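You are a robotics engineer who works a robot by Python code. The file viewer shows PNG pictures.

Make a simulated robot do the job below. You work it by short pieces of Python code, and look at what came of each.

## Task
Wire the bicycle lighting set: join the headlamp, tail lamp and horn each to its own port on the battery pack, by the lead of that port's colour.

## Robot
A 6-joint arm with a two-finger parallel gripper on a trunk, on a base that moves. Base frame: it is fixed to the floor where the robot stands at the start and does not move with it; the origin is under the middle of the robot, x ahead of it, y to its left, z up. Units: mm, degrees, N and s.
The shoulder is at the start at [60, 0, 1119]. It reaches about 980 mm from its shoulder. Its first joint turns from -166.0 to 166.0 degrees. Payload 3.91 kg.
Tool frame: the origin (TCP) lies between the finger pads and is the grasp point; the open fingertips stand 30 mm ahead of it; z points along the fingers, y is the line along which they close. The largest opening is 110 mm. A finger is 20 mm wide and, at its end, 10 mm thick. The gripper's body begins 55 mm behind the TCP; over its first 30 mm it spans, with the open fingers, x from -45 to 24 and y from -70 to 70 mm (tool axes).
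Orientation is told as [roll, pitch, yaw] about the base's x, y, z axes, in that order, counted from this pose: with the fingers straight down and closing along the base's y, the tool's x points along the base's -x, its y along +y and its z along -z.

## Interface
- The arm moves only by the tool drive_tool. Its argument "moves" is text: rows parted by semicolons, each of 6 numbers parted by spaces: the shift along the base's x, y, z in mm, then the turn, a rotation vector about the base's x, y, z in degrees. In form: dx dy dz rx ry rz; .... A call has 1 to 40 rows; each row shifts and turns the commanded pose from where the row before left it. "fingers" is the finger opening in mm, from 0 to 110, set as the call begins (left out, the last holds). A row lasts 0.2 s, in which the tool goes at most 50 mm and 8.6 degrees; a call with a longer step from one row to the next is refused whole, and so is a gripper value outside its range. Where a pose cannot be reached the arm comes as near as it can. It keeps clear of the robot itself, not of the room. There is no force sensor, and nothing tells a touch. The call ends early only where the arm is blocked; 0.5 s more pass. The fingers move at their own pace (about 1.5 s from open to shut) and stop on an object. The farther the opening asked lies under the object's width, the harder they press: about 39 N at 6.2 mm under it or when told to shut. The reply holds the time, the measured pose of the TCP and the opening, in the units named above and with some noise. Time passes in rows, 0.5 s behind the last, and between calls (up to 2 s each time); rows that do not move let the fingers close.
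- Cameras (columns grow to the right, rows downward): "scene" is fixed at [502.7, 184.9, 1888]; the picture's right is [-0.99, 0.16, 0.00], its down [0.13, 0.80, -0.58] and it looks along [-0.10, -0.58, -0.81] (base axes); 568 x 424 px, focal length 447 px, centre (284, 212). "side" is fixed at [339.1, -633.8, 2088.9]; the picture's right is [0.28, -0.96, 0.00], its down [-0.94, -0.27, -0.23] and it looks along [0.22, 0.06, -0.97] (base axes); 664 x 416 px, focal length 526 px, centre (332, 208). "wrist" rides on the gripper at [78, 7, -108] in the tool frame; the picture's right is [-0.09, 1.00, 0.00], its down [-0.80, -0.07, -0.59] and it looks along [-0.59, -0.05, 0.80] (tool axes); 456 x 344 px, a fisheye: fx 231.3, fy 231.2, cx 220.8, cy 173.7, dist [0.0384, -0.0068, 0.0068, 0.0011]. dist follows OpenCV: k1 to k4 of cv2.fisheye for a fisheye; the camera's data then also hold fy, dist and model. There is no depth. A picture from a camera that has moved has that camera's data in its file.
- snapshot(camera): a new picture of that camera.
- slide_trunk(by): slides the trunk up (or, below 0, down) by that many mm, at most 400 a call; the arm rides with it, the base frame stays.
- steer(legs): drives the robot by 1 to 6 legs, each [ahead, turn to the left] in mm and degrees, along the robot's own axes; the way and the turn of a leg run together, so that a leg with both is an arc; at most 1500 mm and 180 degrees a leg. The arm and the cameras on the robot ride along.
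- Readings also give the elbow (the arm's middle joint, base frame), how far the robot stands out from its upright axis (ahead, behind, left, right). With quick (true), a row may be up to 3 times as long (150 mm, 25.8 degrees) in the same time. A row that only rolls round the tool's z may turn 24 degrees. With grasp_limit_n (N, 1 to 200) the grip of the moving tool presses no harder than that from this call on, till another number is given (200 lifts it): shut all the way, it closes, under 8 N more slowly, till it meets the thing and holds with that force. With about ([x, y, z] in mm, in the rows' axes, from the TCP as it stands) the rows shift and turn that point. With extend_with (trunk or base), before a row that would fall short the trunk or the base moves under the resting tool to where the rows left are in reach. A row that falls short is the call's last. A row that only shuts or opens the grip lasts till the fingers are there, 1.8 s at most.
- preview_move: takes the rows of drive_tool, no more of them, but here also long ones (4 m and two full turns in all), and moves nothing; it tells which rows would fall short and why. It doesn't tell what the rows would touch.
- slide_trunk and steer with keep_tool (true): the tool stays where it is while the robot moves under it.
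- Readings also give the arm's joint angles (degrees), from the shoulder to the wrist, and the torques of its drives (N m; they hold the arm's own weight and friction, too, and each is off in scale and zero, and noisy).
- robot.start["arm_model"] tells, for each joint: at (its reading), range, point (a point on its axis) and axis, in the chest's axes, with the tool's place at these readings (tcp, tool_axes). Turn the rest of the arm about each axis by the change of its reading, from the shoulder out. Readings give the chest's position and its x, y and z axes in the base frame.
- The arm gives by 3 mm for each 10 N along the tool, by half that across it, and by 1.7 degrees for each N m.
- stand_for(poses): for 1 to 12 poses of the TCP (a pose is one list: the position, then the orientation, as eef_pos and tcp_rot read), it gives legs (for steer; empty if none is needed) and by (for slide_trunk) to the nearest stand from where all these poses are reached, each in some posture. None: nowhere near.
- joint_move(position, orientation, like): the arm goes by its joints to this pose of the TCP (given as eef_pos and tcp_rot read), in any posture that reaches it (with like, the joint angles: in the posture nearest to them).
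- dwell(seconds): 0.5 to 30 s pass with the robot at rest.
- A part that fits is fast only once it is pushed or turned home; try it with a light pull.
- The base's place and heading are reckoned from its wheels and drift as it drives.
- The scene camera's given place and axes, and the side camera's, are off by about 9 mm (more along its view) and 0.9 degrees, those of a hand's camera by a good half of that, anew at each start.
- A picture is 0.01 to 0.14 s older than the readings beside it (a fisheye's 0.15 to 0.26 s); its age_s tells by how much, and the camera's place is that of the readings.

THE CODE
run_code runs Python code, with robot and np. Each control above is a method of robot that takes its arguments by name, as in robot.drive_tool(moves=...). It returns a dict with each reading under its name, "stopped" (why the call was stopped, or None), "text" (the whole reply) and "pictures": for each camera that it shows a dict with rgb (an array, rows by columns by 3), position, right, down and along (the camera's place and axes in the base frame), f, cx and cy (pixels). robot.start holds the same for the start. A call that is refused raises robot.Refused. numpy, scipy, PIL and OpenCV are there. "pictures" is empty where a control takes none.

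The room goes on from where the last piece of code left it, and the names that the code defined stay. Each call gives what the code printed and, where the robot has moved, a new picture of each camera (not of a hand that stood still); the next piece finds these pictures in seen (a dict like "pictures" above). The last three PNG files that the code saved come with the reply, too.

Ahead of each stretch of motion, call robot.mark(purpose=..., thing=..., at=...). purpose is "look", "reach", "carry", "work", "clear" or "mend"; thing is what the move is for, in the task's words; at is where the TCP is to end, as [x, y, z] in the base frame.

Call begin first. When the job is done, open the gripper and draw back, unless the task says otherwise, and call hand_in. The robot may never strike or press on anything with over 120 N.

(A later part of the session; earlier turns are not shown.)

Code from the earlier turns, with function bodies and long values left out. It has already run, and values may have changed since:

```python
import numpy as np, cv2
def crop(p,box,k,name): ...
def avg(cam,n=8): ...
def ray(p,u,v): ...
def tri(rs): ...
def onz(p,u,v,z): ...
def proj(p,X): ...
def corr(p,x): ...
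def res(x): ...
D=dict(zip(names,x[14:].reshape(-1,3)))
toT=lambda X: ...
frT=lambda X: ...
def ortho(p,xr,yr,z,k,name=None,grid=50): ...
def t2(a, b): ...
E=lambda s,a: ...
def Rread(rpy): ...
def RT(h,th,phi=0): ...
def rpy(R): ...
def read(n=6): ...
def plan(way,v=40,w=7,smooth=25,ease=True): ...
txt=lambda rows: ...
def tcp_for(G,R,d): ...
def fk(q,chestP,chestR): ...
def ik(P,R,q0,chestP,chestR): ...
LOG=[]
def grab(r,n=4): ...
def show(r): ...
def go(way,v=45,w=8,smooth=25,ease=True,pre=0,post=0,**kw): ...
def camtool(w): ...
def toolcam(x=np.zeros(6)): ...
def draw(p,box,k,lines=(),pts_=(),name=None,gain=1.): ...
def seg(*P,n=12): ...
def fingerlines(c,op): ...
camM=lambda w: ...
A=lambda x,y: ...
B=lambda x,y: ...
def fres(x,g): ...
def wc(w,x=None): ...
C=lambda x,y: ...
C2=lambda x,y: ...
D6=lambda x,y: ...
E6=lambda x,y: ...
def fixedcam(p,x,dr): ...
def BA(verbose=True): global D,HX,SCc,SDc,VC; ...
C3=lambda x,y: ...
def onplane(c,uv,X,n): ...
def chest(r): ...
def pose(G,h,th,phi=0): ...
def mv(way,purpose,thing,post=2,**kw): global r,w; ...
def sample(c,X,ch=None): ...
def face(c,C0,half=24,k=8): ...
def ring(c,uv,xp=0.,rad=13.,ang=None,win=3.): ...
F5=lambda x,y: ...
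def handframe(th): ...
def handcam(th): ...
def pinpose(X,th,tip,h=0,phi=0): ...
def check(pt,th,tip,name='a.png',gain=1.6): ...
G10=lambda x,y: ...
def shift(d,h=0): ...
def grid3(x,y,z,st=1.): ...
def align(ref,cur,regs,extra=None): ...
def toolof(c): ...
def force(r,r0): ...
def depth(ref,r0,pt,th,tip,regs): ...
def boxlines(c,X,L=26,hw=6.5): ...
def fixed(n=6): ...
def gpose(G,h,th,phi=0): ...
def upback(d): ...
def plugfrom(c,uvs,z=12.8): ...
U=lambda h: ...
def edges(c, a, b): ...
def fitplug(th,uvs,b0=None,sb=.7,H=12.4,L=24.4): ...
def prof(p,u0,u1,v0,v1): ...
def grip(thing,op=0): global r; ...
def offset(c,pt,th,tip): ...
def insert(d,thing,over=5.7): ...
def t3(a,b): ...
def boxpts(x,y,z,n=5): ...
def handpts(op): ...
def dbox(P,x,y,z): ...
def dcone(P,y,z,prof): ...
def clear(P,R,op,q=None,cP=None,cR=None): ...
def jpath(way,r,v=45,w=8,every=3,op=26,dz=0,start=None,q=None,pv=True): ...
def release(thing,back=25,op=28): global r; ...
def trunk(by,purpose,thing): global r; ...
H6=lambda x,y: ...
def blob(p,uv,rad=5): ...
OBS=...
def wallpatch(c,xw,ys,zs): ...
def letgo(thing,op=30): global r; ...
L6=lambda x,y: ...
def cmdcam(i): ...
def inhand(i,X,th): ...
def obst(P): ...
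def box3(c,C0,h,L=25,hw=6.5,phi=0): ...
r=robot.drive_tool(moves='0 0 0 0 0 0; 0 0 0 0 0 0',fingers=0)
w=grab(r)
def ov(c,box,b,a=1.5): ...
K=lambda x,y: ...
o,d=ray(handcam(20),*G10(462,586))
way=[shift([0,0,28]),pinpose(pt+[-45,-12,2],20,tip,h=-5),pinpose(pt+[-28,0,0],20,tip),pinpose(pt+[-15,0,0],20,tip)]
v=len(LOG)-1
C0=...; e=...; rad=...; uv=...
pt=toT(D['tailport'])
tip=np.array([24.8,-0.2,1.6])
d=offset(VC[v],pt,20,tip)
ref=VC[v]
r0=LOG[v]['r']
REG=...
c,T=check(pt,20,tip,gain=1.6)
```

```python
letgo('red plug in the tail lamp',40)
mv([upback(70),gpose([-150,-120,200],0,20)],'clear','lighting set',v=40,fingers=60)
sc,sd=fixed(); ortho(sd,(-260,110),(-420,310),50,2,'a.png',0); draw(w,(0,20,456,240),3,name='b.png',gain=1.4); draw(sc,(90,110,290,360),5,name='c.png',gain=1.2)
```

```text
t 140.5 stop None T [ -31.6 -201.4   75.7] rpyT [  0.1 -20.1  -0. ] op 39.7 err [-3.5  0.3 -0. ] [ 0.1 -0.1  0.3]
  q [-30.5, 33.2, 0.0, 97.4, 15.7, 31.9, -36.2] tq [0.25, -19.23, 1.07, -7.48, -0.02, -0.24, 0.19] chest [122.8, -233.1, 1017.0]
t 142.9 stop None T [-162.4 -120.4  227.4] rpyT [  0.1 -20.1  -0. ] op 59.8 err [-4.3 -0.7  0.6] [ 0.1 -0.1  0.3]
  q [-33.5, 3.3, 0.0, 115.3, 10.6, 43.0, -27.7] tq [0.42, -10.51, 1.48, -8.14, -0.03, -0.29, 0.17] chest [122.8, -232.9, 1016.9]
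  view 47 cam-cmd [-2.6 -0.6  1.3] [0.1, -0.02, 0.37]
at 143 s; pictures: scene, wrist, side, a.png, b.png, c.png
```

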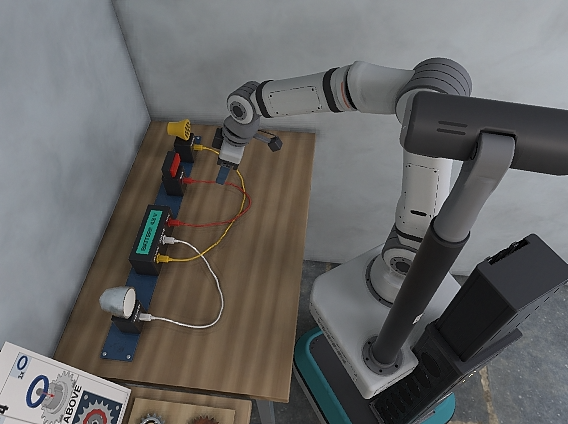

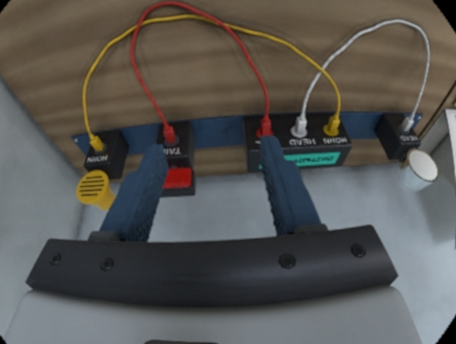

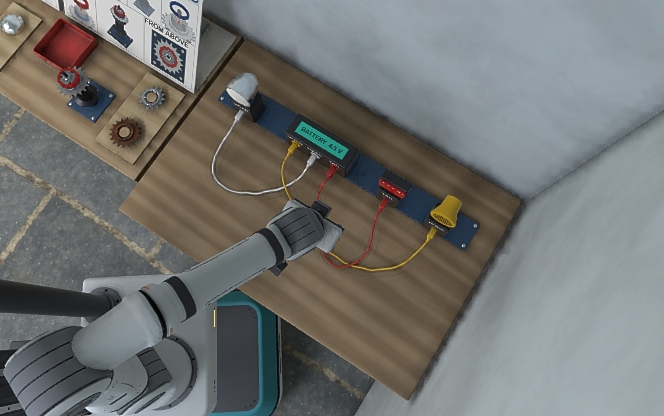

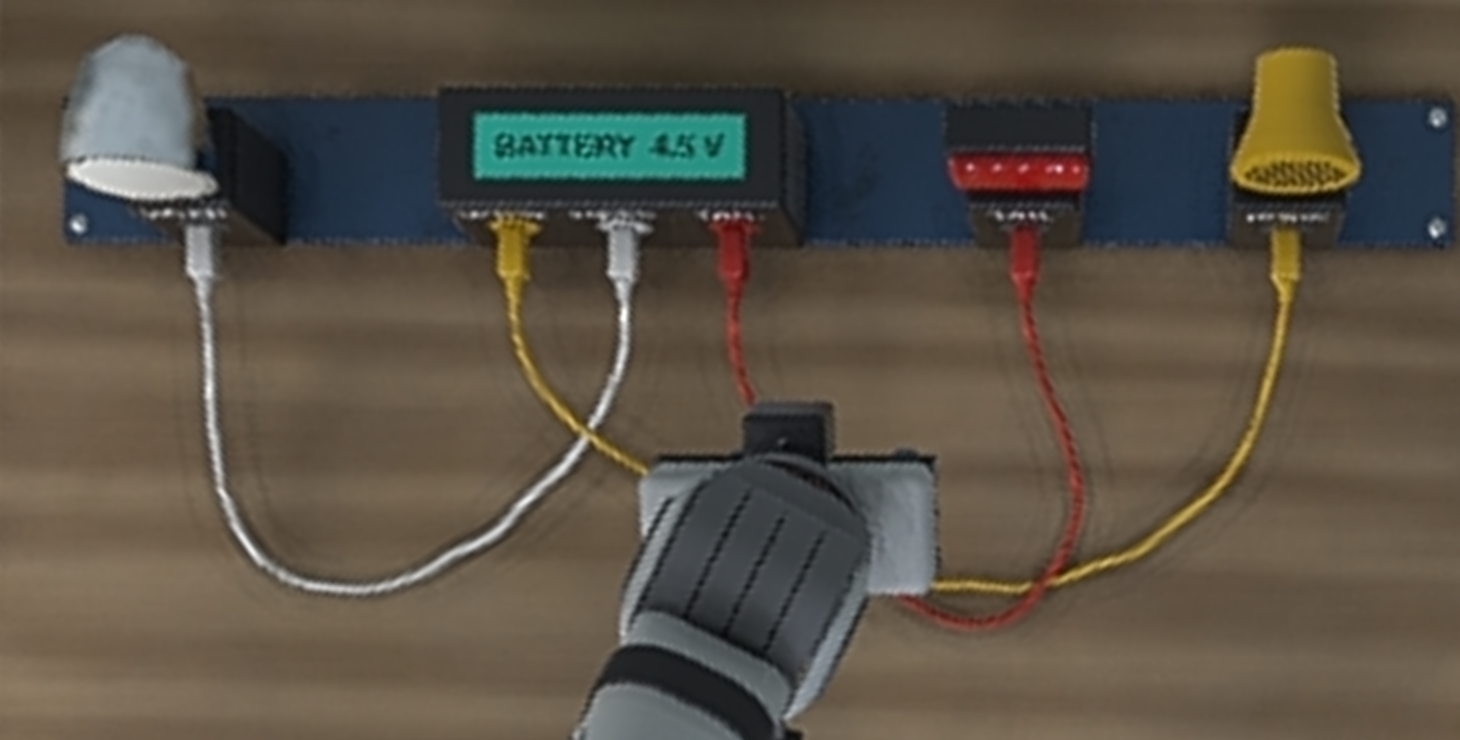

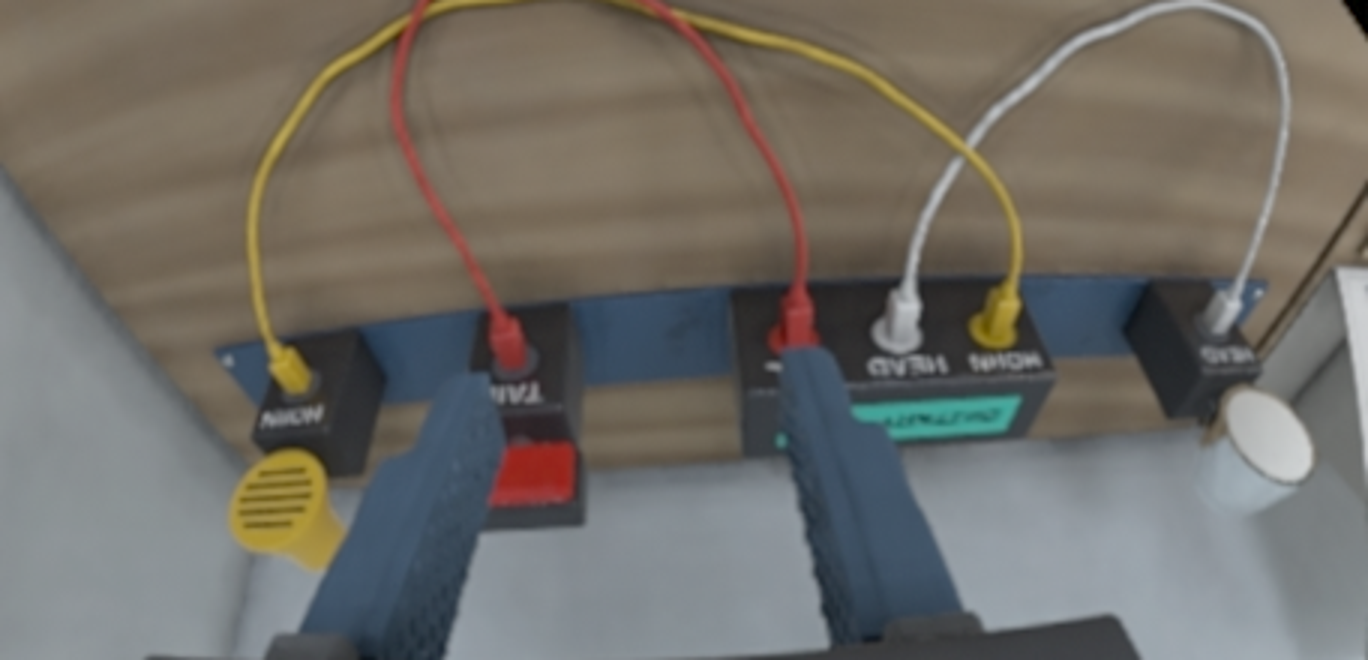

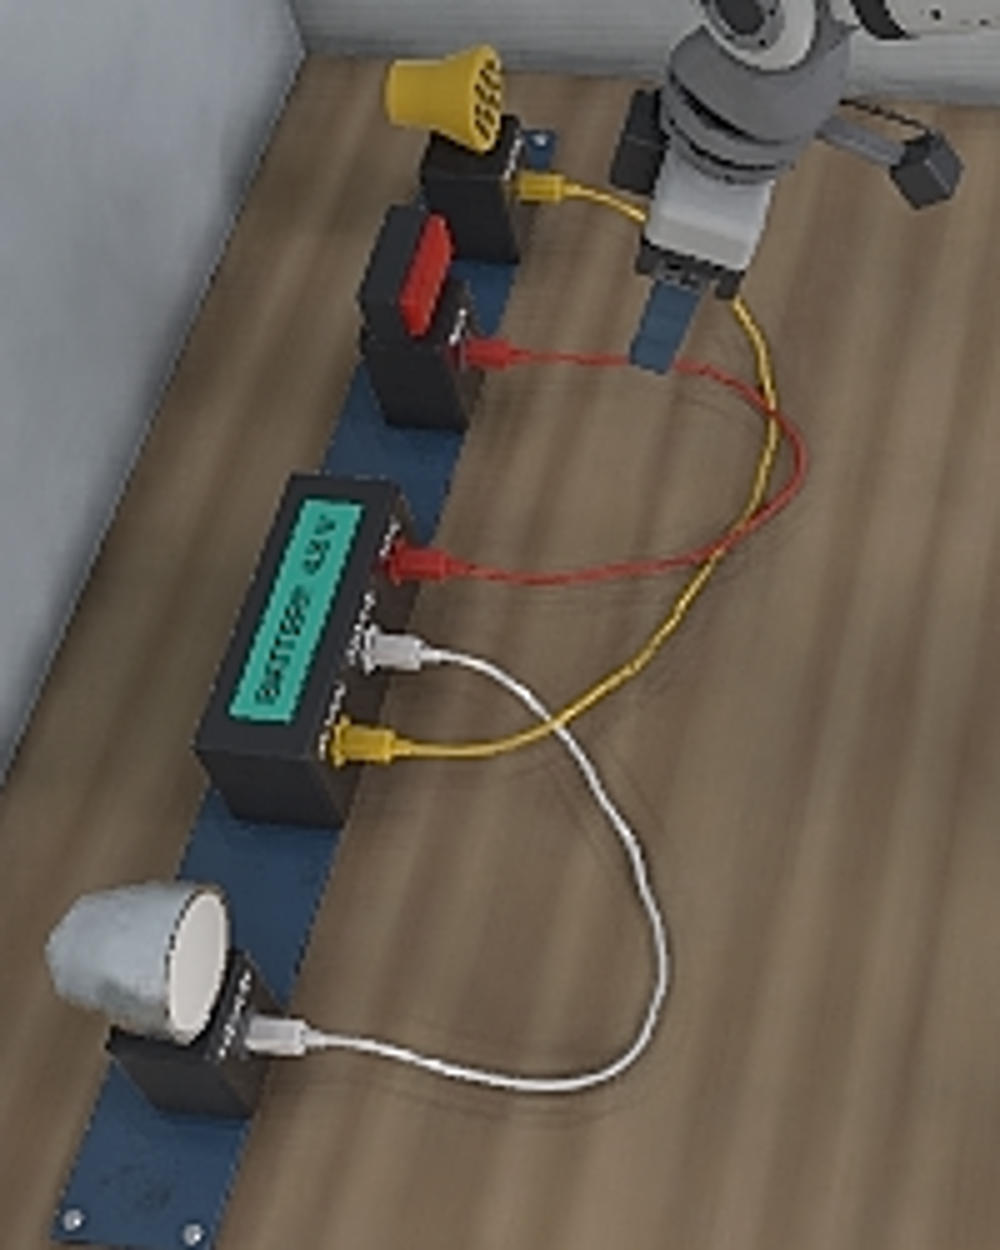

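Request:
hand_in()

```text
Handed in.
```

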